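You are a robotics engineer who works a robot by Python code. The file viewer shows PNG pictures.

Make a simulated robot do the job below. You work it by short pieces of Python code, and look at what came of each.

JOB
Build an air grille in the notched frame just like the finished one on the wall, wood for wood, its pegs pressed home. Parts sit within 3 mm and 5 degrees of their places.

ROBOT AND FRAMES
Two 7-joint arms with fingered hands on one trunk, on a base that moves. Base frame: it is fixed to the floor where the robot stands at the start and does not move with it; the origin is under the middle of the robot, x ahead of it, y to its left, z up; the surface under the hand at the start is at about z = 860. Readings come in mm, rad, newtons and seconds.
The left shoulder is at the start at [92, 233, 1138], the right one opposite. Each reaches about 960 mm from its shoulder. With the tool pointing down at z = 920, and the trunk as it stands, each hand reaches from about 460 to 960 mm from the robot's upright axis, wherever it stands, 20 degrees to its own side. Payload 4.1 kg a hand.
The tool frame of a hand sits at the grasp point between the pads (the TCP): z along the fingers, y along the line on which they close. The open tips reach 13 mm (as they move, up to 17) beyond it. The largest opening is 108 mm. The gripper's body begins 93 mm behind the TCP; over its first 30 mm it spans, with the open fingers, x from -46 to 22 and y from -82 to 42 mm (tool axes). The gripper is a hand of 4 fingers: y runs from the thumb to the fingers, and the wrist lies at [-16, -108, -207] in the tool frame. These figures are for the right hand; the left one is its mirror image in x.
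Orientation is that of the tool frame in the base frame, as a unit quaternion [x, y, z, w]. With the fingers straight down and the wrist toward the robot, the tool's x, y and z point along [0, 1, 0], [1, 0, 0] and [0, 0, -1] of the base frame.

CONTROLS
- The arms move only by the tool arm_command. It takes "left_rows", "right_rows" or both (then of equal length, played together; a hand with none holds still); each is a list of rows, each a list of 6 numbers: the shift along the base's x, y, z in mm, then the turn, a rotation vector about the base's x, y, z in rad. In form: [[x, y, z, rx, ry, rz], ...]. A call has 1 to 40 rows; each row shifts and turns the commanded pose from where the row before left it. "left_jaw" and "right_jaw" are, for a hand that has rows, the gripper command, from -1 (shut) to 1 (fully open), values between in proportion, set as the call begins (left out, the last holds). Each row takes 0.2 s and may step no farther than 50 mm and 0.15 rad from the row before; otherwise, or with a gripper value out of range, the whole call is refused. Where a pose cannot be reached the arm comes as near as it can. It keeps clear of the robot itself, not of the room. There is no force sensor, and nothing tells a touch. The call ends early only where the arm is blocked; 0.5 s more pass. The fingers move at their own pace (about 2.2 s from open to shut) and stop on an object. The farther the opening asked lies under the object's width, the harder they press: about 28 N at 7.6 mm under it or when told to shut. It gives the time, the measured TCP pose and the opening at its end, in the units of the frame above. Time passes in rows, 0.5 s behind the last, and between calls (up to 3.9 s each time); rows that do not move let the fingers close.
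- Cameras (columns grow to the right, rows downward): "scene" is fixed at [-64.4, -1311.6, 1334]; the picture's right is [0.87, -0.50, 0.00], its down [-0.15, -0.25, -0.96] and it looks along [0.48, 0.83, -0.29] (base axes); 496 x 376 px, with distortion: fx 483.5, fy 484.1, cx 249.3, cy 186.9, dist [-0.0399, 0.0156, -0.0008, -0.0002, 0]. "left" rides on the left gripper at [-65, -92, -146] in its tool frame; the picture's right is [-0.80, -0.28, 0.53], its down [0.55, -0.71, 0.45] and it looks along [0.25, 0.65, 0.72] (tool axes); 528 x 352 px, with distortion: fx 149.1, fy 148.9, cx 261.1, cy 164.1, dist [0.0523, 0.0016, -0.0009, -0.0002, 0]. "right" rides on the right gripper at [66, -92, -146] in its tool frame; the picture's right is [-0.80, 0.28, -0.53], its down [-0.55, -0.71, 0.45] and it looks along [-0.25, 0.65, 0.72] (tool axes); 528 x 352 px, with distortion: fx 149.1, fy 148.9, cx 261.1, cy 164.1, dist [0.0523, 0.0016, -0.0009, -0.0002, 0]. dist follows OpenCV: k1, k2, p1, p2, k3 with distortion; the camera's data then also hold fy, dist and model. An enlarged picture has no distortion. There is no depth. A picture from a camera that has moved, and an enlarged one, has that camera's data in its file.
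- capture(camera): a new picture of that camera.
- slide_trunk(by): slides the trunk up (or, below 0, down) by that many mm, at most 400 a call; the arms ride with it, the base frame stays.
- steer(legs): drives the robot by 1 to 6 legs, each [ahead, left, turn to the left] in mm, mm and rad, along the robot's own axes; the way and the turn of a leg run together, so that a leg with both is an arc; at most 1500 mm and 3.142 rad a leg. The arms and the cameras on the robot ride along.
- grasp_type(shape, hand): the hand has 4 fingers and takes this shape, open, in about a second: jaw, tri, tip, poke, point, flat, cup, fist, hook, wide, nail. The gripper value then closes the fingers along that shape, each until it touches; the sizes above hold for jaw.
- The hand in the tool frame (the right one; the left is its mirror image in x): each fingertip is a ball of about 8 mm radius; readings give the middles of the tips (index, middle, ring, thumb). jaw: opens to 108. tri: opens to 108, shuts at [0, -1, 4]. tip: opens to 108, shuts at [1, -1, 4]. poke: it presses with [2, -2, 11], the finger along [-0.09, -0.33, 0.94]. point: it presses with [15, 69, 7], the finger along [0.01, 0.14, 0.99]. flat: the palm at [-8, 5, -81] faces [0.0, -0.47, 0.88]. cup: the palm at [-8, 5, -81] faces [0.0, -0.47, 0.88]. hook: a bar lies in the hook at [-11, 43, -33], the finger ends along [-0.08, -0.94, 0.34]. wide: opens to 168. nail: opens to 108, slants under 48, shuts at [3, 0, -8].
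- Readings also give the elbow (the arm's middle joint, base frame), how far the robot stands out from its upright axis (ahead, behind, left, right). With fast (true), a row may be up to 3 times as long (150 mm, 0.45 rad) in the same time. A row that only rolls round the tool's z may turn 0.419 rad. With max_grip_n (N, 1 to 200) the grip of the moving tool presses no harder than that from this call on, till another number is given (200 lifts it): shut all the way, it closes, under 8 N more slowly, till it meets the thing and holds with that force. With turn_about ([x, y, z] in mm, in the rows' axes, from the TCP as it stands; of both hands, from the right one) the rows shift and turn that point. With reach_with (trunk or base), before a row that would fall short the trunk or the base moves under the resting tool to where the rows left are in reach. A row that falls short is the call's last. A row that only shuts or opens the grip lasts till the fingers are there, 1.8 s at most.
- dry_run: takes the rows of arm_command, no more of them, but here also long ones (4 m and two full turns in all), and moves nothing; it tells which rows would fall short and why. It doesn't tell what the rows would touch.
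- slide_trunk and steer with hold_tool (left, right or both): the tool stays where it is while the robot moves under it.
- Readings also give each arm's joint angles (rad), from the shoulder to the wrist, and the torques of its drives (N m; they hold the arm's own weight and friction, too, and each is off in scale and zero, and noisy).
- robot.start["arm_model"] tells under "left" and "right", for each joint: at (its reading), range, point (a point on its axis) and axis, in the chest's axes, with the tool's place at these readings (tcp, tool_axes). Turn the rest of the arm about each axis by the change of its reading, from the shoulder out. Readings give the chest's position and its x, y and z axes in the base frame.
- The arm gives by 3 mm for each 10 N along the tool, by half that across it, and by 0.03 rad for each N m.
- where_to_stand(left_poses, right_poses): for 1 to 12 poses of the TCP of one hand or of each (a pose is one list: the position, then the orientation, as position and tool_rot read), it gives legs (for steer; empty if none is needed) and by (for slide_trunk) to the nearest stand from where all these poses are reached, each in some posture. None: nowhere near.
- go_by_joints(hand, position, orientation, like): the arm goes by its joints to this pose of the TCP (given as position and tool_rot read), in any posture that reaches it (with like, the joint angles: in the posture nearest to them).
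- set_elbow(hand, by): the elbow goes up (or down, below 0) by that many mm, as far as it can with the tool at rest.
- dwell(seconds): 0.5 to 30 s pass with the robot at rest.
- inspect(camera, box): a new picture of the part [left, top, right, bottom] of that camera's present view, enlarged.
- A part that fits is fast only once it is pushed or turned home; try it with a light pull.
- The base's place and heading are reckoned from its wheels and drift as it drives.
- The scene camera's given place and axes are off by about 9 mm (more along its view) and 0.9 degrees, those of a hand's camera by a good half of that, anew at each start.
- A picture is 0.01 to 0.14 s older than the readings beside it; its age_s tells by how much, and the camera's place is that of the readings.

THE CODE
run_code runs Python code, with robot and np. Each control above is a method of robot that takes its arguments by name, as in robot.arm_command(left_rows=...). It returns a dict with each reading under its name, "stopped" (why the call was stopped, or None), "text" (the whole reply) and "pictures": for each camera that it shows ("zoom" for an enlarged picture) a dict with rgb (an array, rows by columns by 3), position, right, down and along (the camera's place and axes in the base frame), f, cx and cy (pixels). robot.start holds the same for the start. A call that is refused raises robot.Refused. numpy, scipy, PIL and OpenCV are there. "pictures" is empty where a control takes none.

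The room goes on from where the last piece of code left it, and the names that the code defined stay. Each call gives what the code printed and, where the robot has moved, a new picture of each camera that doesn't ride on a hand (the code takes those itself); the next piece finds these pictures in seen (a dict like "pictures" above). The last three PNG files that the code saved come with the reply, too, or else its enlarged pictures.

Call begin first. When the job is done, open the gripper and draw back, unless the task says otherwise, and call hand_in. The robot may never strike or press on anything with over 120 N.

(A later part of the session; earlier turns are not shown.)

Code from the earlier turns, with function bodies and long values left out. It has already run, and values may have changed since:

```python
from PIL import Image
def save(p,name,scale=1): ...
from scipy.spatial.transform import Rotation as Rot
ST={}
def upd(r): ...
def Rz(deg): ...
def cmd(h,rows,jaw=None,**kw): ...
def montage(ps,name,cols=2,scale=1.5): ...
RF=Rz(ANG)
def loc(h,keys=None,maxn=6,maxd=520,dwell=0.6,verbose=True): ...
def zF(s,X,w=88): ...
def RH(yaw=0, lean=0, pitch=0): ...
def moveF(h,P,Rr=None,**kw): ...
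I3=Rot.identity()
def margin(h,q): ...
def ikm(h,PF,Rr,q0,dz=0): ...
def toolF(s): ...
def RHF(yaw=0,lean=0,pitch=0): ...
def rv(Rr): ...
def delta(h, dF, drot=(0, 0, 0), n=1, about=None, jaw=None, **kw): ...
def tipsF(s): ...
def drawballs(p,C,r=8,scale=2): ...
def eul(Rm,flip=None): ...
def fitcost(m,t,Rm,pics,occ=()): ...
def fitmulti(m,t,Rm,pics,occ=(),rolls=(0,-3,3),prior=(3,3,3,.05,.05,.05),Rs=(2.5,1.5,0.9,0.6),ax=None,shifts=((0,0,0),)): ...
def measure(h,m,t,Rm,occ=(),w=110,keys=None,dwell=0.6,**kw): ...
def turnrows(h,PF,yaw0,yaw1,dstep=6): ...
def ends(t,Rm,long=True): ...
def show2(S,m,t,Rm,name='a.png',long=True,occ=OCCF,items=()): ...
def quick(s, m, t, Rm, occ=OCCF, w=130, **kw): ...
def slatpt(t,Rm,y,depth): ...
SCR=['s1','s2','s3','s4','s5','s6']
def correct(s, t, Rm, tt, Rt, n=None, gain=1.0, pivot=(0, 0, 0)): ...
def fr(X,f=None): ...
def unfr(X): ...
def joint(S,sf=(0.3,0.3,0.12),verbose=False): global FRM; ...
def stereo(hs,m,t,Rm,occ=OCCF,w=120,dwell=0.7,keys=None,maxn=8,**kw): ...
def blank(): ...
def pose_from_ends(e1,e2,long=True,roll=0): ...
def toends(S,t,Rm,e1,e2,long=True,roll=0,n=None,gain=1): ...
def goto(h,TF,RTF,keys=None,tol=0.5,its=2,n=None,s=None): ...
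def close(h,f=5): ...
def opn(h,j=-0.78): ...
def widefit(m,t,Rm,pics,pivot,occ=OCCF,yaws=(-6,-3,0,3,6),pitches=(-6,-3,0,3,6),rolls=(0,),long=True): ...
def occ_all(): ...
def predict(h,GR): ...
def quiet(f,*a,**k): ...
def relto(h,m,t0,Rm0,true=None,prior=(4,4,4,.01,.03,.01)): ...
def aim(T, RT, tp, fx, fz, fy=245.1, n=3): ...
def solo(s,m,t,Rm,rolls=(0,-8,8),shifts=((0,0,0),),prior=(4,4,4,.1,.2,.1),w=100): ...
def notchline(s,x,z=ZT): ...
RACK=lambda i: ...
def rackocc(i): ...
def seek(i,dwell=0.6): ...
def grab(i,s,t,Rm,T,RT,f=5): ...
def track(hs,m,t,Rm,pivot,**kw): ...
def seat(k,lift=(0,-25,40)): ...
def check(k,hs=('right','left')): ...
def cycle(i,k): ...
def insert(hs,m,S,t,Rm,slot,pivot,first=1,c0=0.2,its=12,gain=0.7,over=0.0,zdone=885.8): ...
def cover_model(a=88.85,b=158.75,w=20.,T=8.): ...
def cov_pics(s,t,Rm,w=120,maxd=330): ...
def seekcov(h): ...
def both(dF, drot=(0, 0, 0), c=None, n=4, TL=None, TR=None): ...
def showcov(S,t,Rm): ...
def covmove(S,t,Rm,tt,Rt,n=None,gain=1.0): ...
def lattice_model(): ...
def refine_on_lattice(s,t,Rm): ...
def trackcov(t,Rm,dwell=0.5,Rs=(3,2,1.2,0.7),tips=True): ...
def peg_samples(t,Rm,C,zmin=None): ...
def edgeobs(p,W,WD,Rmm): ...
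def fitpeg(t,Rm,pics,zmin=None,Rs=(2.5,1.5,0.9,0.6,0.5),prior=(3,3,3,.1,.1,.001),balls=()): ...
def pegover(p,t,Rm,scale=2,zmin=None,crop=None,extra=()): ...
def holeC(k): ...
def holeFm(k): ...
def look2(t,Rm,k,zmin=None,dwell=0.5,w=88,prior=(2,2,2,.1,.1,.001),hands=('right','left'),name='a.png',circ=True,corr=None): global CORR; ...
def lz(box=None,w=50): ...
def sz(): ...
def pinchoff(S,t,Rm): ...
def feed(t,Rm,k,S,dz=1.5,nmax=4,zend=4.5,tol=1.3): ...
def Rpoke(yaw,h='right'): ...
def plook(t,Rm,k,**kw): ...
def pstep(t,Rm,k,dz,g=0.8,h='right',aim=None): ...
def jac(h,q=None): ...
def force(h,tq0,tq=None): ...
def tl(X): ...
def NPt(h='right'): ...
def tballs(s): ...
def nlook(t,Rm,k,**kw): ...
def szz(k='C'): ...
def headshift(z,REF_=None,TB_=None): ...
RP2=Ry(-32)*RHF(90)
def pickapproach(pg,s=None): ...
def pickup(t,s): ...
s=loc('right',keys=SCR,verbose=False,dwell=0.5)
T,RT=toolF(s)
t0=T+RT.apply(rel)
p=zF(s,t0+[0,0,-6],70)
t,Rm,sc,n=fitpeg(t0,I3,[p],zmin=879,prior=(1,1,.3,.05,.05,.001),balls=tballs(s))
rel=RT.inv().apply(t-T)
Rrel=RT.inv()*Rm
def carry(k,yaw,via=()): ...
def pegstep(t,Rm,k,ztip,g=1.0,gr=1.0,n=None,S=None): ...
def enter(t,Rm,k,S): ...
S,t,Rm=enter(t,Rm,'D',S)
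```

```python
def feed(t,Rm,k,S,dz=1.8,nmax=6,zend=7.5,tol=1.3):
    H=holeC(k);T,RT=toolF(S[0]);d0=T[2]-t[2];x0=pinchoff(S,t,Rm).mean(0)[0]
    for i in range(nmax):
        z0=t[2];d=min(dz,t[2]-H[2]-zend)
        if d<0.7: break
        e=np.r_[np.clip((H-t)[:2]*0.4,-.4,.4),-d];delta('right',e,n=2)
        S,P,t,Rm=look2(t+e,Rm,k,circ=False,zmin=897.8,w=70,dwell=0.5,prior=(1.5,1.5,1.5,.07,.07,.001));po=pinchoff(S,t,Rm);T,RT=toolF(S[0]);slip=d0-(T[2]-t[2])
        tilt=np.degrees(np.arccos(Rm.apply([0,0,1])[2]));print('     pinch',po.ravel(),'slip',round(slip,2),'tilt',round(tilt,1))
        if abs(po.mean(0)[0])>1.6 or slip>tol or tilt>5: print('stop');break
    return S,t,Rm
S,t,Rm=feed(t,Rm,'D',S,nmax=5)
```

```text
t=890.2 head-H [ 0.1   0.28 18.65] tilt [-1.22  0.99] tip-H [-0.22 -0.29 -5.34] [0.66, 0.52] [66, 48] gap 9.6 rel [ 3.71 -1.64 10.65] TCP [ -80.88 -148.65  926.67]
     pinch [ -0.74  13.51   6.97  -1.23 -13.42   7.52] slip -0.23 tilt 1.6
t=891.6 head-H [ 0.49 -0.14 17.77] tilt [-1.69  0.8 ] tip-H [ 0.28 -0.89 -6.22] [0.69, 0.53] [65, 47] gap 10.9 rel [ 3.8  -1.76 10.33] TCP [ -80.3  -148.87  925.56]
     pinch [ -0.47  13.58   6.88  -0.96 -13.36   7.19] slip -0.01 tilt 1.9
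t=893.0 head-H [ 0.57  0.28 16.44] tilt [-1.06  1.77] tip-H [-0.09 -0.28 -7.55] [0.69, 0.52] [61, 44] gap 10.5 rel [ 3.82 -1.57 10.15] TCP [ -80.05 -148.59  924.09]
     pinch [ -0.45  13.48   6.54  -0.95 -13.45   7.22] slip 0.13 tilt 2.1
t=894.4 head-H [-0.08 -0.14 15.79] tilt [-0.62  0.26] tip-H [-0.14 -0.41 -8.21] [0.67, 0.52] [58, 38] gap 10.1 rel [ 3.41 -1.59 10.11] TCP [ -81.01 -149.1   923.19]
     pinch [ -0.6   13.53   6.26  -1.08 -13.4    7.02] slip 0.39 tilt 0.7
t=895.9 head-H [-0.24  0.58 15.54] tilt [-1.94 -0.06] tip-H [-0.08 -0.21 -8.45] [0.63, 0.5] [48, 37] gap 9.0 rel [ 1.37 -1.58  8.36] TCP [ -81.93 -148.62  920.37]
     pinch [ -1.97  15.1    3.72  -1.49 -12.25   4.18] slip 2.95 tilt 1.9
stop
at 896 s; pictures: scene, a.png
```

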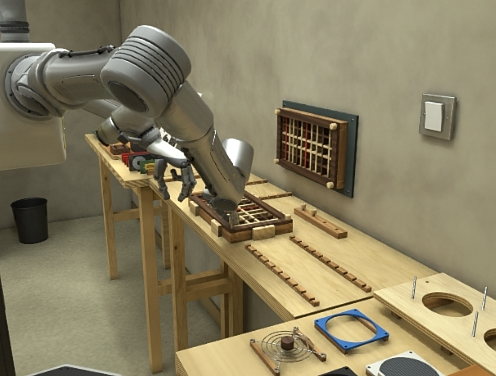

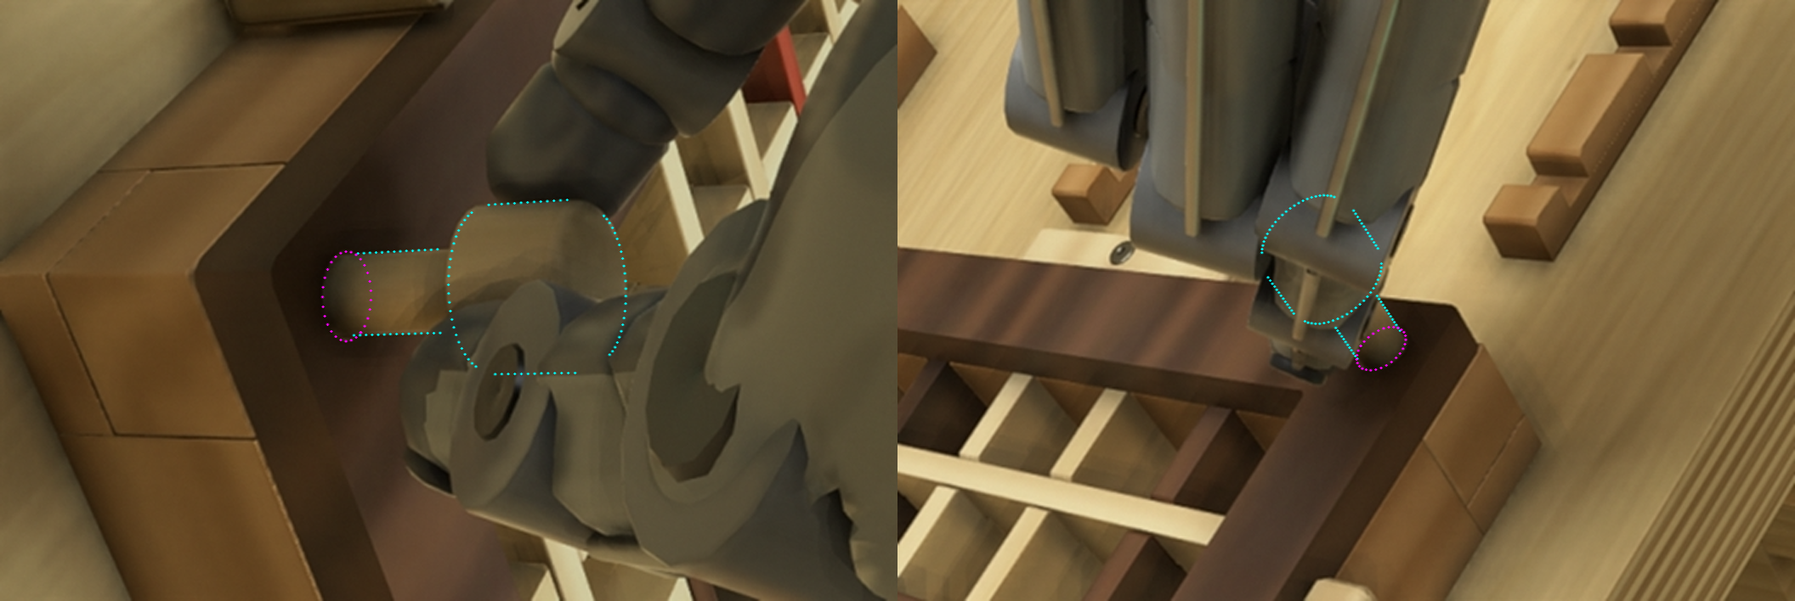

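```python
def letgo(t,Rm,k):
    opn('right',-0.58);delta('right',[0,0,14],n=3);delta('right',[0,0,28],n=2)
    S,P,t,Rm=look2(t,I3,k,circ=False,zmin=897.8,w=70,prior=(2,2,2,.1,.1,.001))
    return S,t,Rm
def tofist(h='right'):
    upd(robot.grasp_type(shape='jaw',hand=h));cmd(h,[[0]*6],max_grip_n=200);upd(robot.grasp_type(shape='fist',hand=h));upd(robot.dwell(seconds=1.5));print(ST[h+'_fingertips'])
S,t,Rm=letgo(t,Rm,'D');tpeg,Rpeg=t.copy(),Rm
im0=np.array(Image.open('a.png'))
delta('right',[0,0,15],n=1)
tofist()
RN=RHF(90,-10)
q,e,el=ikm('right',holeC('D')+[7,-14,20],RF*RN,np.array(ST['right_joint angles']));print(q.round(2),e,el[3])
top=tpeg+Rpeg.apply([0,0,12]);H=holeC('D')
moveF('right',top+[0,0,35]-RN.apply(NPt()),RF*RN,step=15,rstep=0.1)
s=goto('right',top+[0,0,12]-RN.apply(NPt()),RN,keys=SCR,its=1)
s=goto('right',top+[0,0,3]-RN.apply(NPt()),RN,keys=SCR,its=1,s=s)
TQ0=np.array(ST['right_joint torques'])
S,P,t,Rm,tip=nlook(tpeg,Rpeg,'D')
SB={'C':[270,198,310,228],'D':[212,203,252,233],'A':[208,170,248,200],'B':[172,176,212,206]}
def szz(k='C'): return robot.inspect(camera='scene',box=SB[k])['pictures']['zoom']
save(szz('D'),'b.png',1.5);Image.fromarray(im0).save('c.png')
```

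```text
opened 22.6 [[0.1, 19.2, 4.2], [-8.8, -3.8, -51.2], [-27.2, -8.3, -60.8], [-1.0, -20.1, 2.6]]
t=900.6 head-H [ 0.53  0.54 14.89] tilt [-2.35  1.31] tip-H [-0.02 -0.45 -9.08] [0.58, 0.59] [98, 97] gap 22.6 rel [22.46 -1.93 44.54] TCP [ -82.27 -149.38  961.59]
[[9.2, 14.7, -19.7], [-11.1, -7.9, -60.6], [-26.9, -10.2, -68.5], [8.6, 22.5, -30.8]]
[ 1.07  1.5  -1.53  1.83 -1.07  0.81  1.88] 0.007234070689894778 [-280.9  -432.01 1282.27]
right at [ 471.5 -339.6  950.6] err [1.81 1.64 1.64] rot err deg [ 0.37  0.25 -0.24] gap 0.1
  goto right [ -69.52 -163.08  927.39] err [-1.11 -0.57 -0.72] [ 0.06 -0.2  -0.21] s4s3s5 elbow z 1316.3
  goto right [ -67.49 -160.86  918.81] err [1.02 0.57 1.12] [ 0.1  -0.14  0.29] s3s4s5 elbow z 1313.9
t=911.9 head-H [ 0.33  0.57 14.9 ] tilt [-2.18  0.94] tip-H [-0.07 -0.34 -9.08] [0.67, 0.59] [51, 80] gap 0.1 rel [10.19 13.    4.71] TCP [ -67.54 -160.84  918.79]
     nail-H [ 3.63  1.14 30.75] nail-top [3.1  0.11 3.86] tool [7.6, 12.9, -18.4] F (array([-0.06,  0.  , -0.4 ]), np.float64(-0.3975016593395784))
at 912 s; pictures: scene, a.png, b.png, c.png
```

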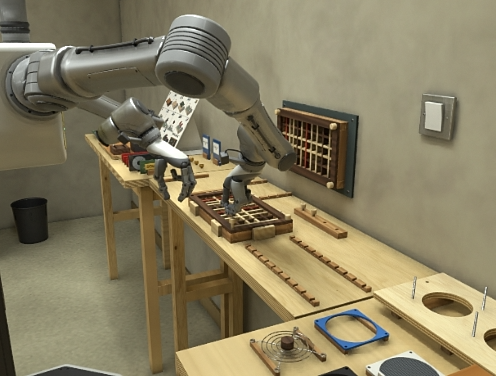

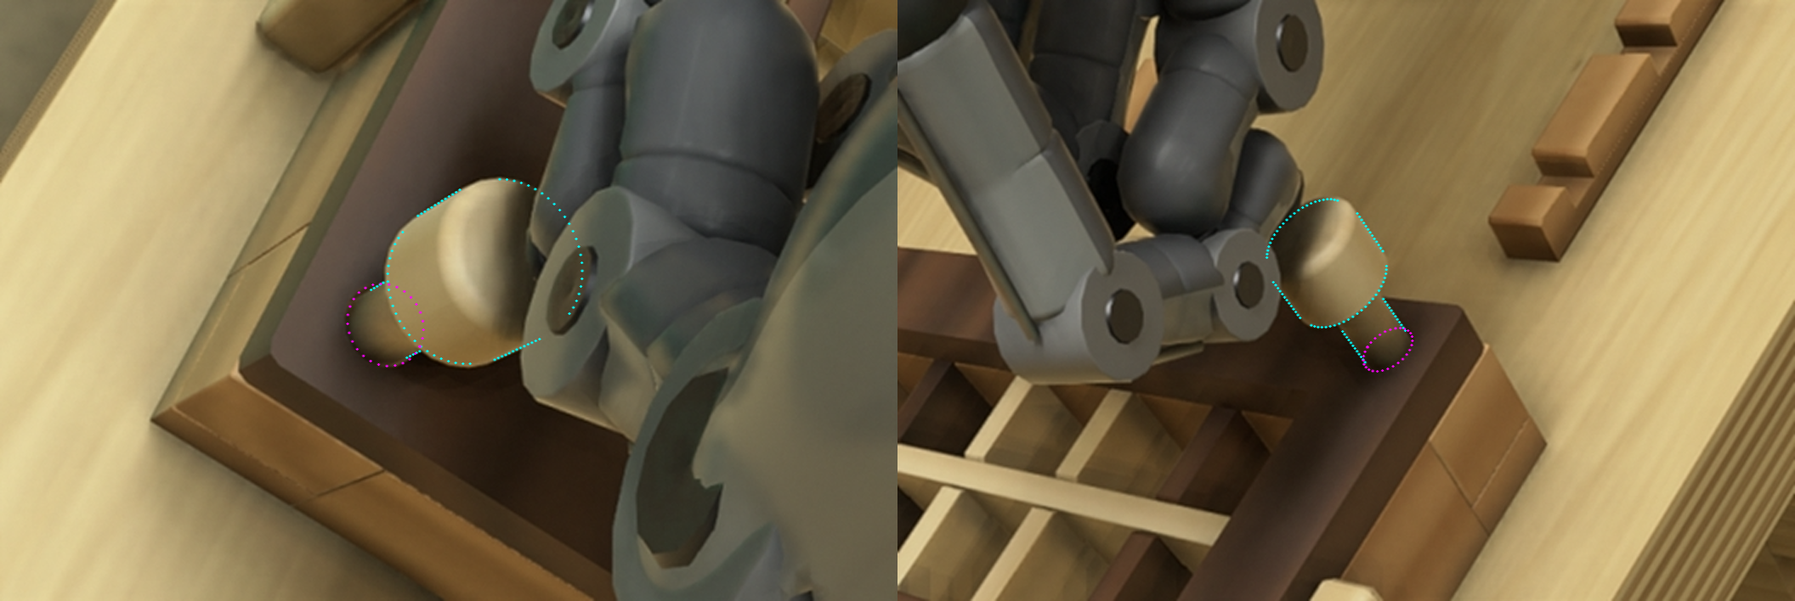

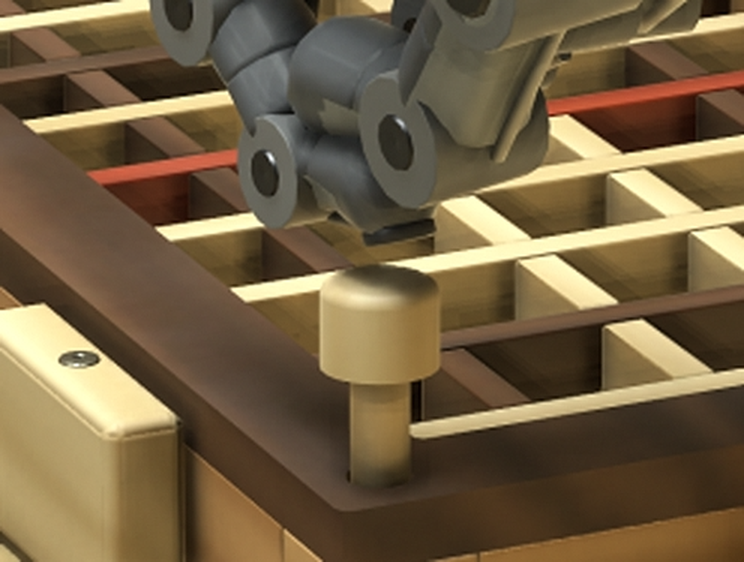

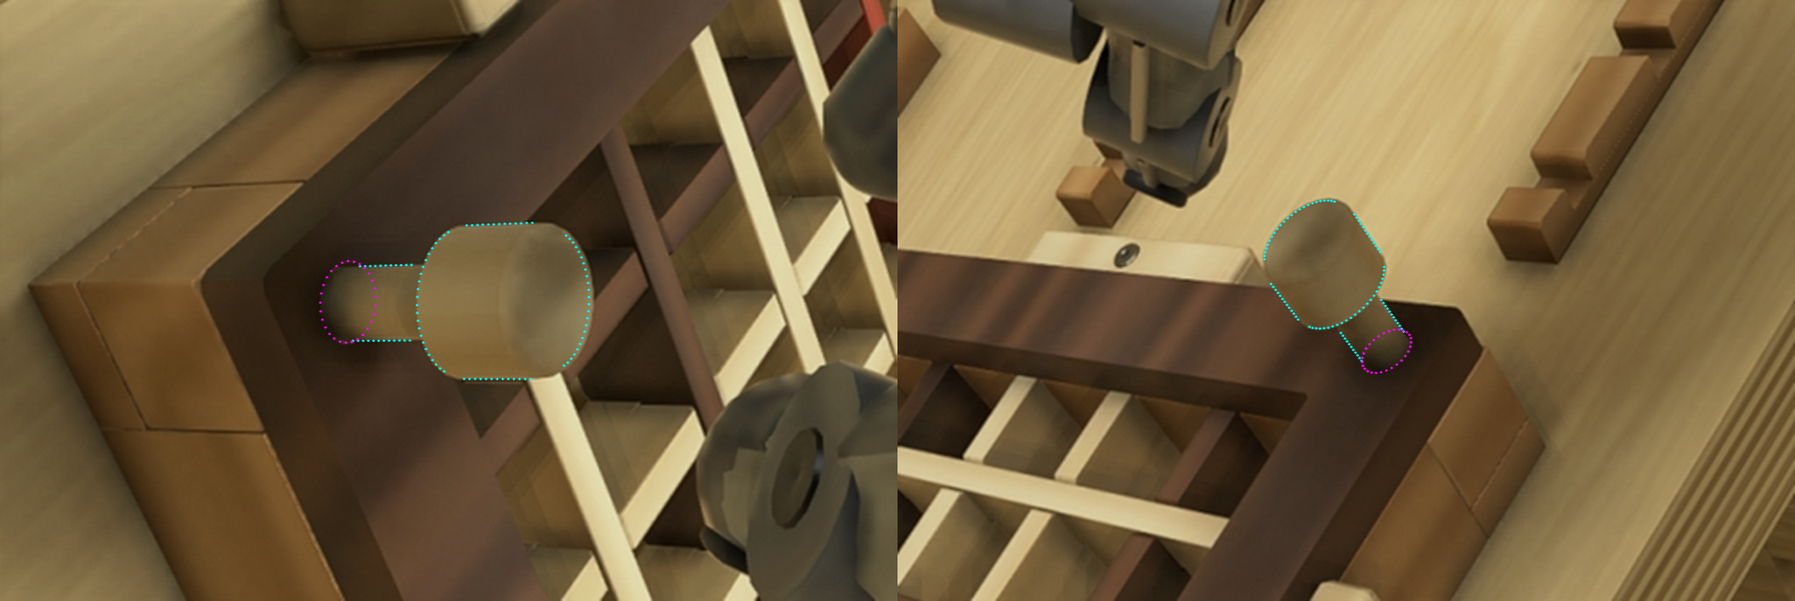

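```python
def ncentre(t,Rm,k,tip,h='right'):
    for i in range(3):
        top=t+Rm.apply([0,0,12]);e=top+[0,0,2.0]-tip
        if np.linalg.norm(e[:2])<1.0 and abs(e[2])<1.3: break
        delta(h,e*0.85,n=2);S,P,t,Rm,tip=nlook(t,Rm,k)
    return t,Rm,tip
t,Rm,tip=ncentre(t,Rm,'D',tip);TQ0=np.array(ST['right_joint torques'])
ims=[]
for d in ([0,0,-3],[-0.3,-0.9,-1.5],[0,0,-2],[0,0,-2]):
    delta('right',d,n=2);S,P,t,Rm,tip=nlook(t,Rm,'D');ims.append(szz('D'))
    if force('right',TQ0)[1]>8: break
montage(ims,'b.png',2,1.3)
```

```text
t=913.3 head-H [ 0.32  0.55 14.77] tilt [-1.95  0.91] tip-H [-0.06 -0.27 -9.21] [0.83, 0.57] [43, 63] gap 0.1 rel [ 7.57 13.32  2.5 ] TCP [ -70.17 -161.57  916.55]
     nail-H [-1.2   0.2  27.92] nail-top [-1.71 -0.76  1.15] tool [9.8, 12.8, -17.8] F (array([ 0.22,  0.08, -0.24]), np.float64(-0.14311822050267373))
t=914.3 head-H [ 0.34  0.54 14.84] tilt [-2.03  0.95] tip-H [-0.06 -0.31 -9.14] [0.76, 0.58] [45, 73] gap 0.1 rel [ 8.64 12.22  3.62] TCP [ -69.09 -160.3   917.54]
     nail-H [ 1.19  1.3  29.04] nail-top [0.66 0.34 2.21] tool [8.5, 12.6, -17.9] F (array([ 0.01,  0.46, -0.75]), np.float64(-0.14054180664370372))
t=915.5 head-H [ 0.25  0.81 14.76] tilt [-2.72  0.7 ] tip-H [-0.04 -0.33 -9.21] [0.78, 0.58] [43, 68] gap 0.1 rel [ 8.69 11.57  0.68] TCP [ -69.12 -159.9   914.44]
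     nail-H [ 0.95  1.33 26.83] nail-top [ 0.55 -0.05  0.08] tool [8.7, 12.1, -18.7] F (array([-0.01,  0.13,  0.49]), np.float64(0.6646368439802715))
t=916.5 head-H [ 0.42  0.27 14.79] tilt [-1.36  1.18] tip-H [-0.07 -0.3  -9.2 ] [0.8, 0.57] [43, 69] gap 0.1 rel [ 8.72 11.16  0.29] TCP [ -68.91 -160.1   914.  ]
     nail-H [ 1.87  0.49 25.6 ] nail-top [ 1.2  -0.07 -1.18] tool [8.0, 11.6, -17.8] F (array([-0.16, -0.18,  3.46]), np.float64(3.2285820334426867))
t=917.8 head-H [ 0.04  0.38 12.34] tilt [-0.71  1.68] tip-H [ -0.67   0.08 -11.65] [0.8, 0.57] [35, 61] gap 0.1 rel [ 8.66 11.23  0.31] TCP [ -69.37 -160.06  911.58]
     nail-H [ 1.42  0.52 23.18] nail-top [ 1.03 -0.   -1.15] tool [8.0, 11.6, -17.8] F (array([0.04, 0.23, 4.12]), np.float64(4.424476948135481))
t=919.0 head-H [-0.06  0.4   9.84] tilt [-0.02  3.18] tip-H [ -1.39   0.39 -14.12] [0.84, 0.58] [34, 56] gap 0.1 rel [ 8.87 11.37  0.45] TCP [ -69.25 -160.15  909.24]
     nail-H [ 1.53  0.43 20.85] nail-top [ 0.93  0.03 -0.97] tool [8.0, 11.6, -17.8] F (array([-0.28,  0.19,  4.03]), np.float64(4.284538217157532))
at 919 s; pictures: scene, a.png, b.png
```

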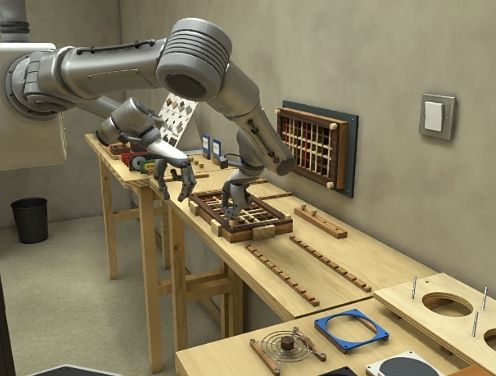

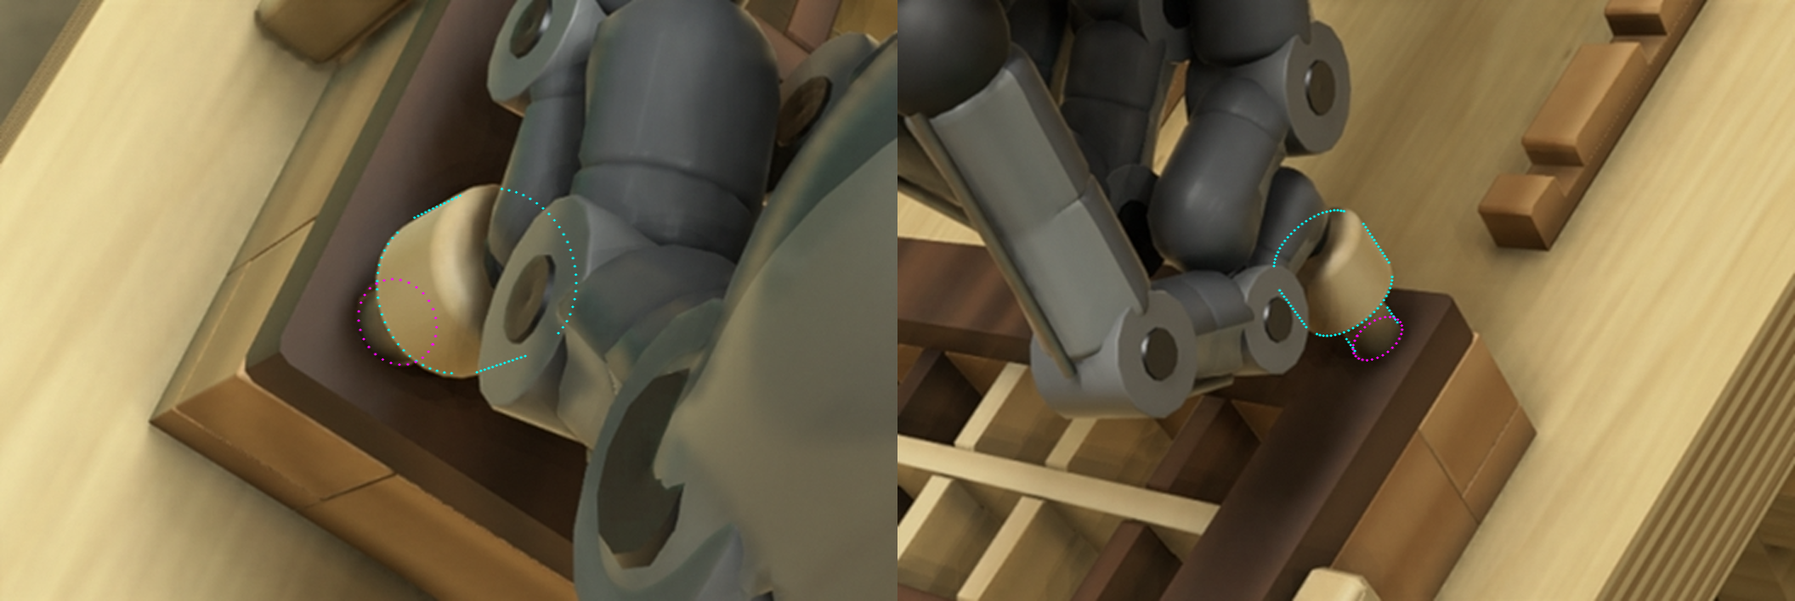

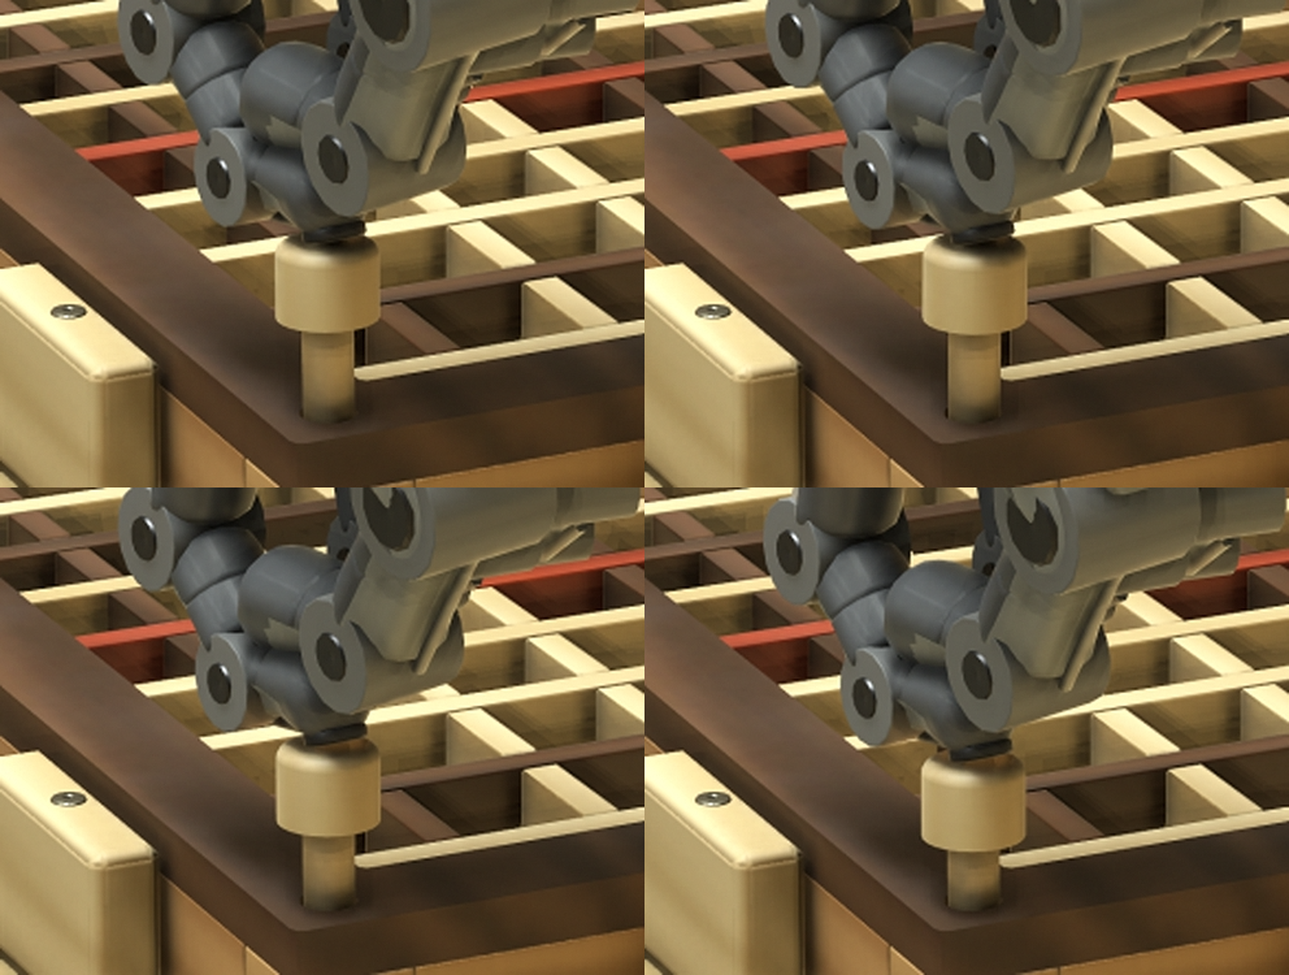

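```python
def presshome(k,n=9,dz=2.5,h='right'):
    ims=[];H=holeC(k)
    for i in range(n):
        delta(h,[0,0,-dz],n=2);s=loc(h,keys=SCR,verbose=False,dwell=0.5);F=force(h,TQ0);T,RT=toolF(s);tip=T+RT.apply(NPt(h))+CORR[0]
        ims.append(szz(k));print(i,'F',F[0].round(1),round(F[1],1),'nail-H',tip-H,'head proud ~',round(tip[2]-H[2]-11,1),ST[h+'_fingertips'][0])
        if F[1]>19 or ST[h+'_fingertips'][0][1]<4 or np.linalg.norm((tip-H)[:2])>5.5: break
    return ims
ims=presshome('D')
montage(ims[-6:],'b.png',3,1.1)
```

```text
0 F [-0.2  0.3  5.6] 5.9 nail-H [ 1.61  0.52 19.7 ] head proud ~ 8.7 [8.0, 11.6, -17.8]
1 F [-1.2  0.9  8.6] 9.8 nail-H [ 1.22  0.05 18.34] head proud ~ 7.3 [9.0, 11.6, -17.8]
2 F [-1.2  1.1 11.2] 12.5 nail-H [ 1.63  0.83 18.19] head proud ~ 7.2 [8.5, 11.9, -18.8]
3 F [-1.1  0.6 11.4] 12.1 nail-H [ 0.49  0.36 13.86] head proud ~ 2.9 [9.5, 12.0, -17.4]
4 F [-1.3  1.2 10.8] 12.3 nail-H [ 1.12  1.47 13.51] head proud ~ 2.5 [8.9, 12.5, -19.2]
5 F [-0.3 -0.   8.2] 8.1 nail-H [ 1.78 -1.65 10.76] head proud ~ -0.2 [8.4, 9.4, -21.0]
6 F [-0.5  0.6  9. ] 9.8 nail-H [ 1.56 -2.48  9.84] head proud ~ -1.2 [8.4, 8.1, -20.8]
7 F [-1.  -1.7 15.2] 13.0 nail-H [ 1.77 -2.71  9.12] head proud ~ -1.9 [8.2, 8.1, -20.6]
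8 F [-0.2 -1.9 18.1] 15.6 nail-H [ 2.7  -2.29 10.77] head proud ~ -0.2 [7.1, 7.9, -22.5]
at 930 s; pictures: scene, b.png
```

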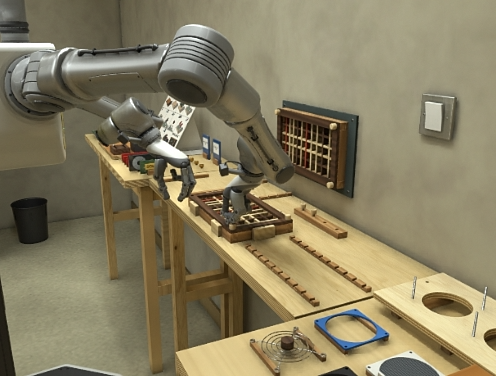

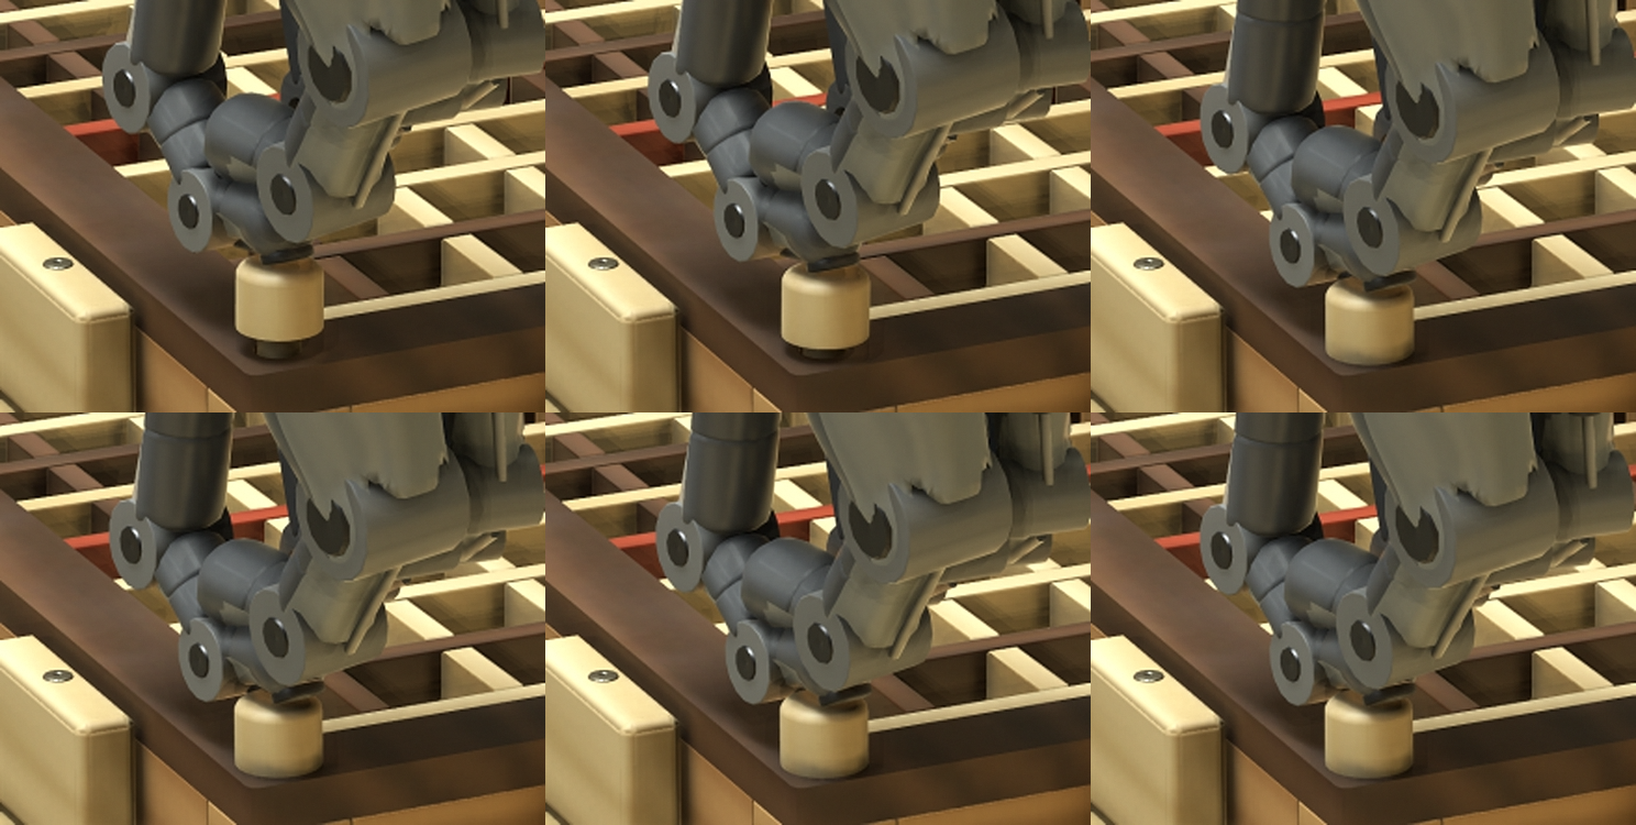

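```python
def liftoff(k):
    delta('right',[0,0,14],n=4);delta('right',[0,0,30],n=3)
    S,P,t,Rm=look2(holeC(k)+[0,0,0.2],I3,k,circ=False,zmin=896.5,w=70,prior=(2,2,2,.03,.03,.001),name='c.png')
    delta('right',[0,0,35],n=2)
def totip():
    upd(robot.grasp_type(shape='jaw',hand='right'));upd(robot.grasp_type(shape='tip',hand='right'));cmd('right',[[0]*6]*2,jaw=-0.58,max_grip_n=10);cmd('right',[[0]*6]*3);print(ST['right_fingertips'])
liftoff('D');totip()
moveF('left',[-100,120,990],RH(-50),step=30)
moveF('left',[-20,345,975],RH(-78),step=30);moveF('left',[-20,345,940],RH(-78),step=20)
print(ST['left_elbow'],ST['left_joint angles'])
moveF('right',[100,-120,960],RF*RP2,step=25,rstep=0.1)
moveF('right',[155,-115,928],RF*RP2,step=15)
print(ST['right_elbow'],ST['right_joint angles'])
pg=np.array([181.55,-114.65,886.42]);s,t=pickapproach(pg)
```

```text
t=932.9 head-H [ 0.08 -0.57 -0.4 ] tilt [-1.83  0.6 ] tip-H [ -0.18  -1.34 -24.39] [0.73, 0.54] [74, 65] gap 0.1 rel [ 7.96 16.94 32.48] TCP [ -70.07 -161.1   931.53]
[[0.2, 17.8, 4.1], [-9.3, -3.9, -49.7], [-27.2, -8.5, -60.1], [-1.1, -19.4, 2.4]]
left at [463.2 -58.8 987.9] err [ 2.18 -2.78 -2.1 ] rot err deg [ 0.51 -0.08  0.36] gap 22.1
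left at [557.4 163.  976.2] err [-1.46  1.19  1.2 ] rot err deg [-0.14  0.34 -0.28] gap 22.1
left at [558.8 163.4 940. ] err [-0.06  1.59  0.  ] rot err deg [-0.1  -0.24 -0.28] gap 22.1
[340.7, 526.0, 1232.6] [1.122, 1.161, -1.281, 2.068, 1.662, -0.77, -0.426]
right at [ 640.  -310.7  960.5] err [-1.06  0.63  0.5 ] rot err deg [ 0.17  0.17 -0.11] gap 21.6
right at [ 697.8 -309.4  926.7] err [ 1.51  1.37 -1.3 ] rot err deg [ 0.02 -0.08 -0.03] gap 21.6
[304.0, -554.5, 1229.9] [1.052, 1.25, -1.477, 1.466, -0.698, 0.433, 1.215]
  goto right [ 176.6  -115.82  913.97] err [-0.1  -1.17  0.95] [ 0.02 -0.13 -0.12] s2 elbow z 1211.9
  goto right [ 180.79 -113.85  896.26] err [ 1.09  0.8  -0.76] [ 0.01 -0.08 -0.22] s2 elbow z 1199.6
peg seen [ 181.99 -114.88  886.42] [0.66] [55] pinch err [-0.81 -0.95  0.76] s2
peg seen [ 181.97 -114.56  886.42] [0.67] [54] pinch err [ 0.12 -0.82  0.05] s2s1
at 953 s; pictures: scene, c.png, a.png
```

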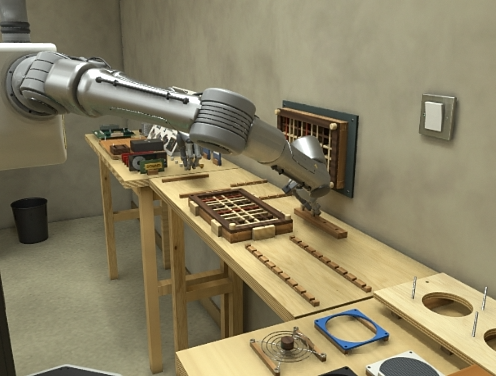

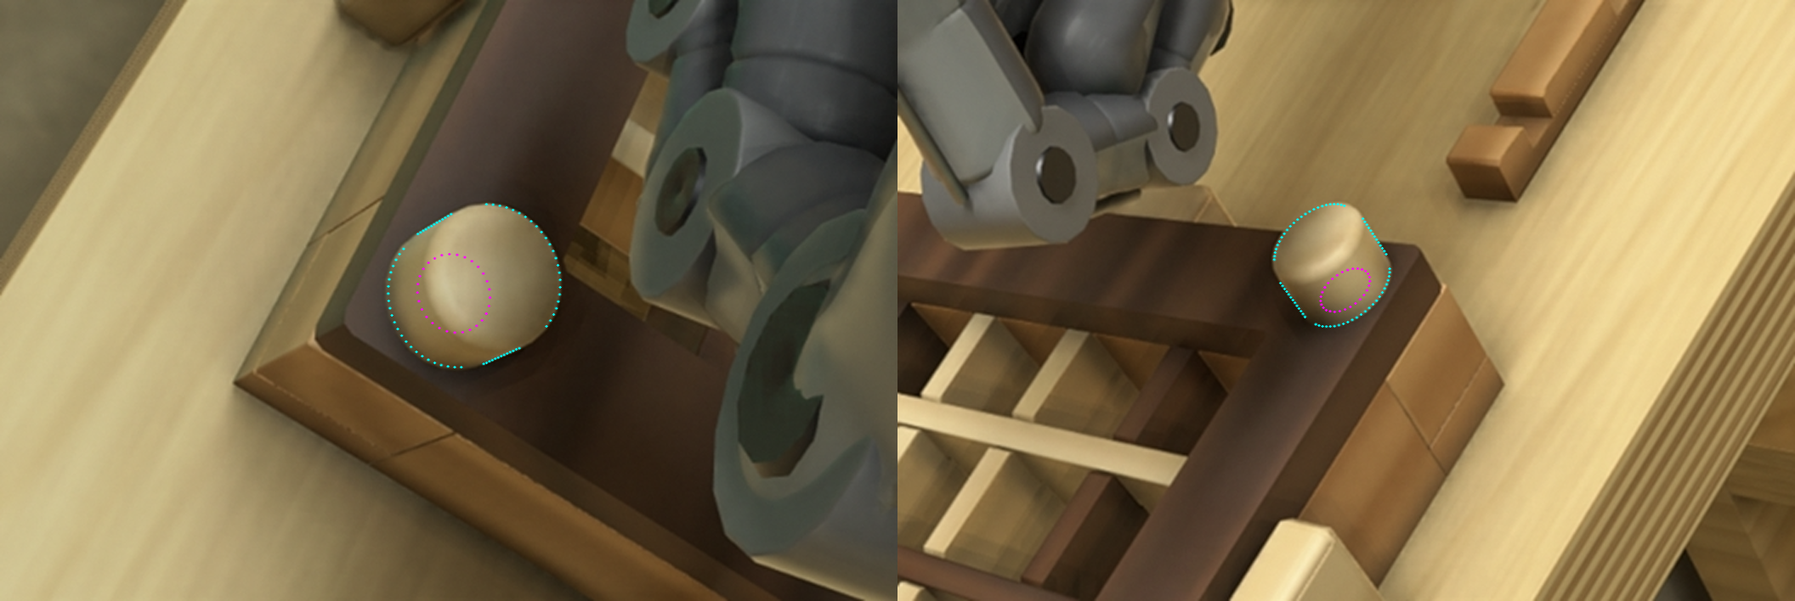

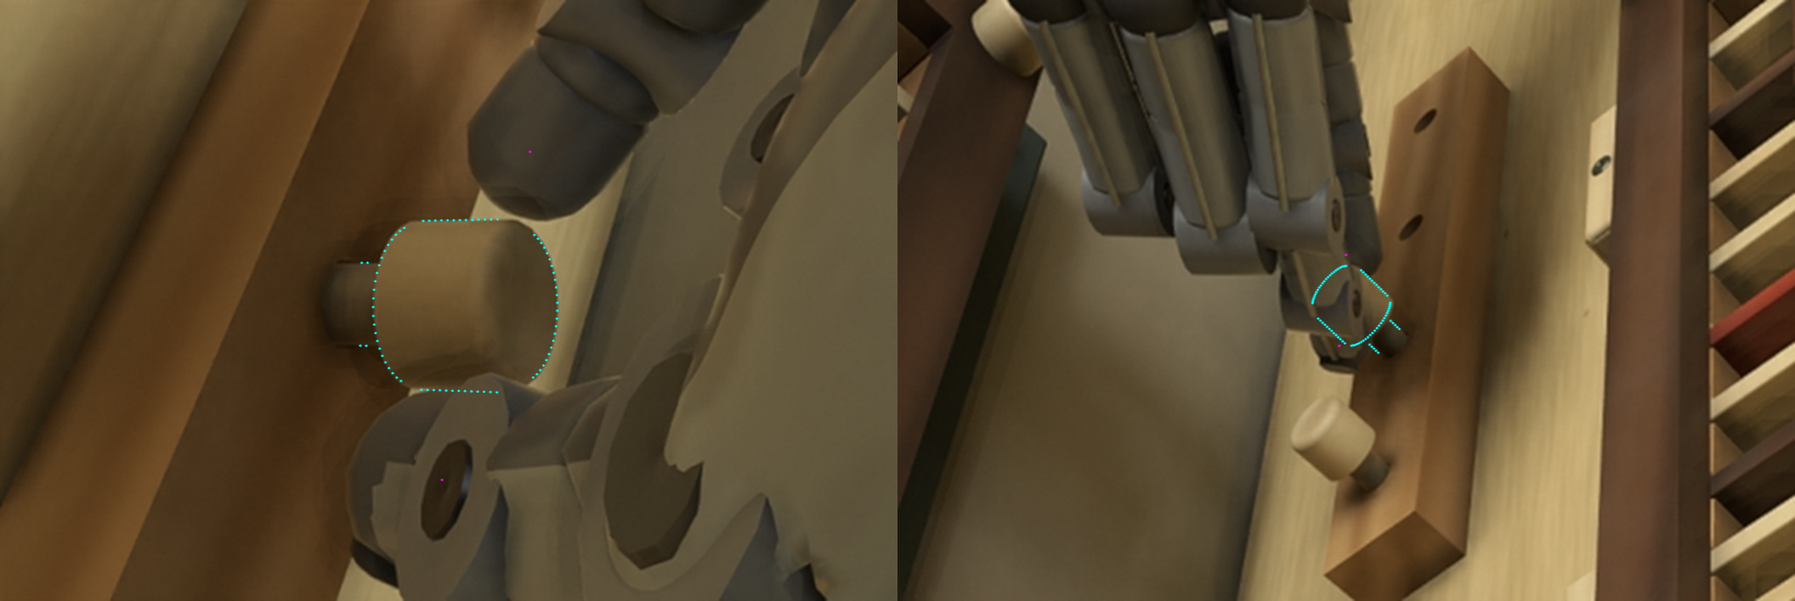

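```python
t,Rm,rel,Rrel=pickup(t,s);im0=np.array(Image.open('a.png'));Image.fromarray(im0).save('b.png')
if t[2]>904.5 and ST['right_finger_gap']>6:
    delta('right',[-6,0,5],n=2);delta('right',[-25,0,22],n=3)
    t,Rm=carry('B',50,via=[([110,-100,965],8),([20,20,965],35)])
    print(ST['right_joint angles'],ST['right_elbow'])
    S,P,t,Rm=look2(t,Rm,'B');print(pinchoff(S,t,Rm).ravel())
```

```text
closed 11.2 [[1.7, 13.8, 4.5], [-8.4, -4.3, -57.4], [-26.8, -5.8, -67.0], [-0.5, -13.0, 3.8]]
gripped [ 181.95 -114.5   886.43] tips-peg [ -1.1   14.56   5.82   0.32 -12.25   7.57]
lifted [ 181.27 -114.01  905.74] [-0.48 -0.48 -0.  ] [0.56] [98] 11.2
right at [ 652.  -290.9  963.8] err [-0.64  1.3  -1.2 ] rot err deg [-0.03 -0.05  0.06] gap 11.2
right at [ 572.6 -166.9  965.7] err [ 0.01 -1.55  0.7 ] rot err deg [-0.3   0.16 -0.05] gap 11.2
right at [482.3 -30.9 950.9] err [ 0.49 -0.18 -0.64] rot err deg [-0.08  0.16 -0.13] gap 11.5
[1.244, 0.998, -1.597, 1.909, -0.977, 0.553, 1.227] [387.6, -475.8, 1234.6]
   hole off [0.84 0.58] 4.33 1.0
   hole off [ 0.83 -0.73] 4.24 1.0
t=966.9 head-H [-0.98  0.96 43.48] tilt [0.9  0.05] tip-H [-1.16  1.29 19.48] [0.68, 0.62] [98, 84] gap 10.0 rel [ 4.54 -0.8   9.64] TCP [-81.78 148.55 951.06]
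[ -1.19  14.47   6.6   -1.24 -12.4    8.89]
at 967 s; pictures: scene, b.png, a.png
```

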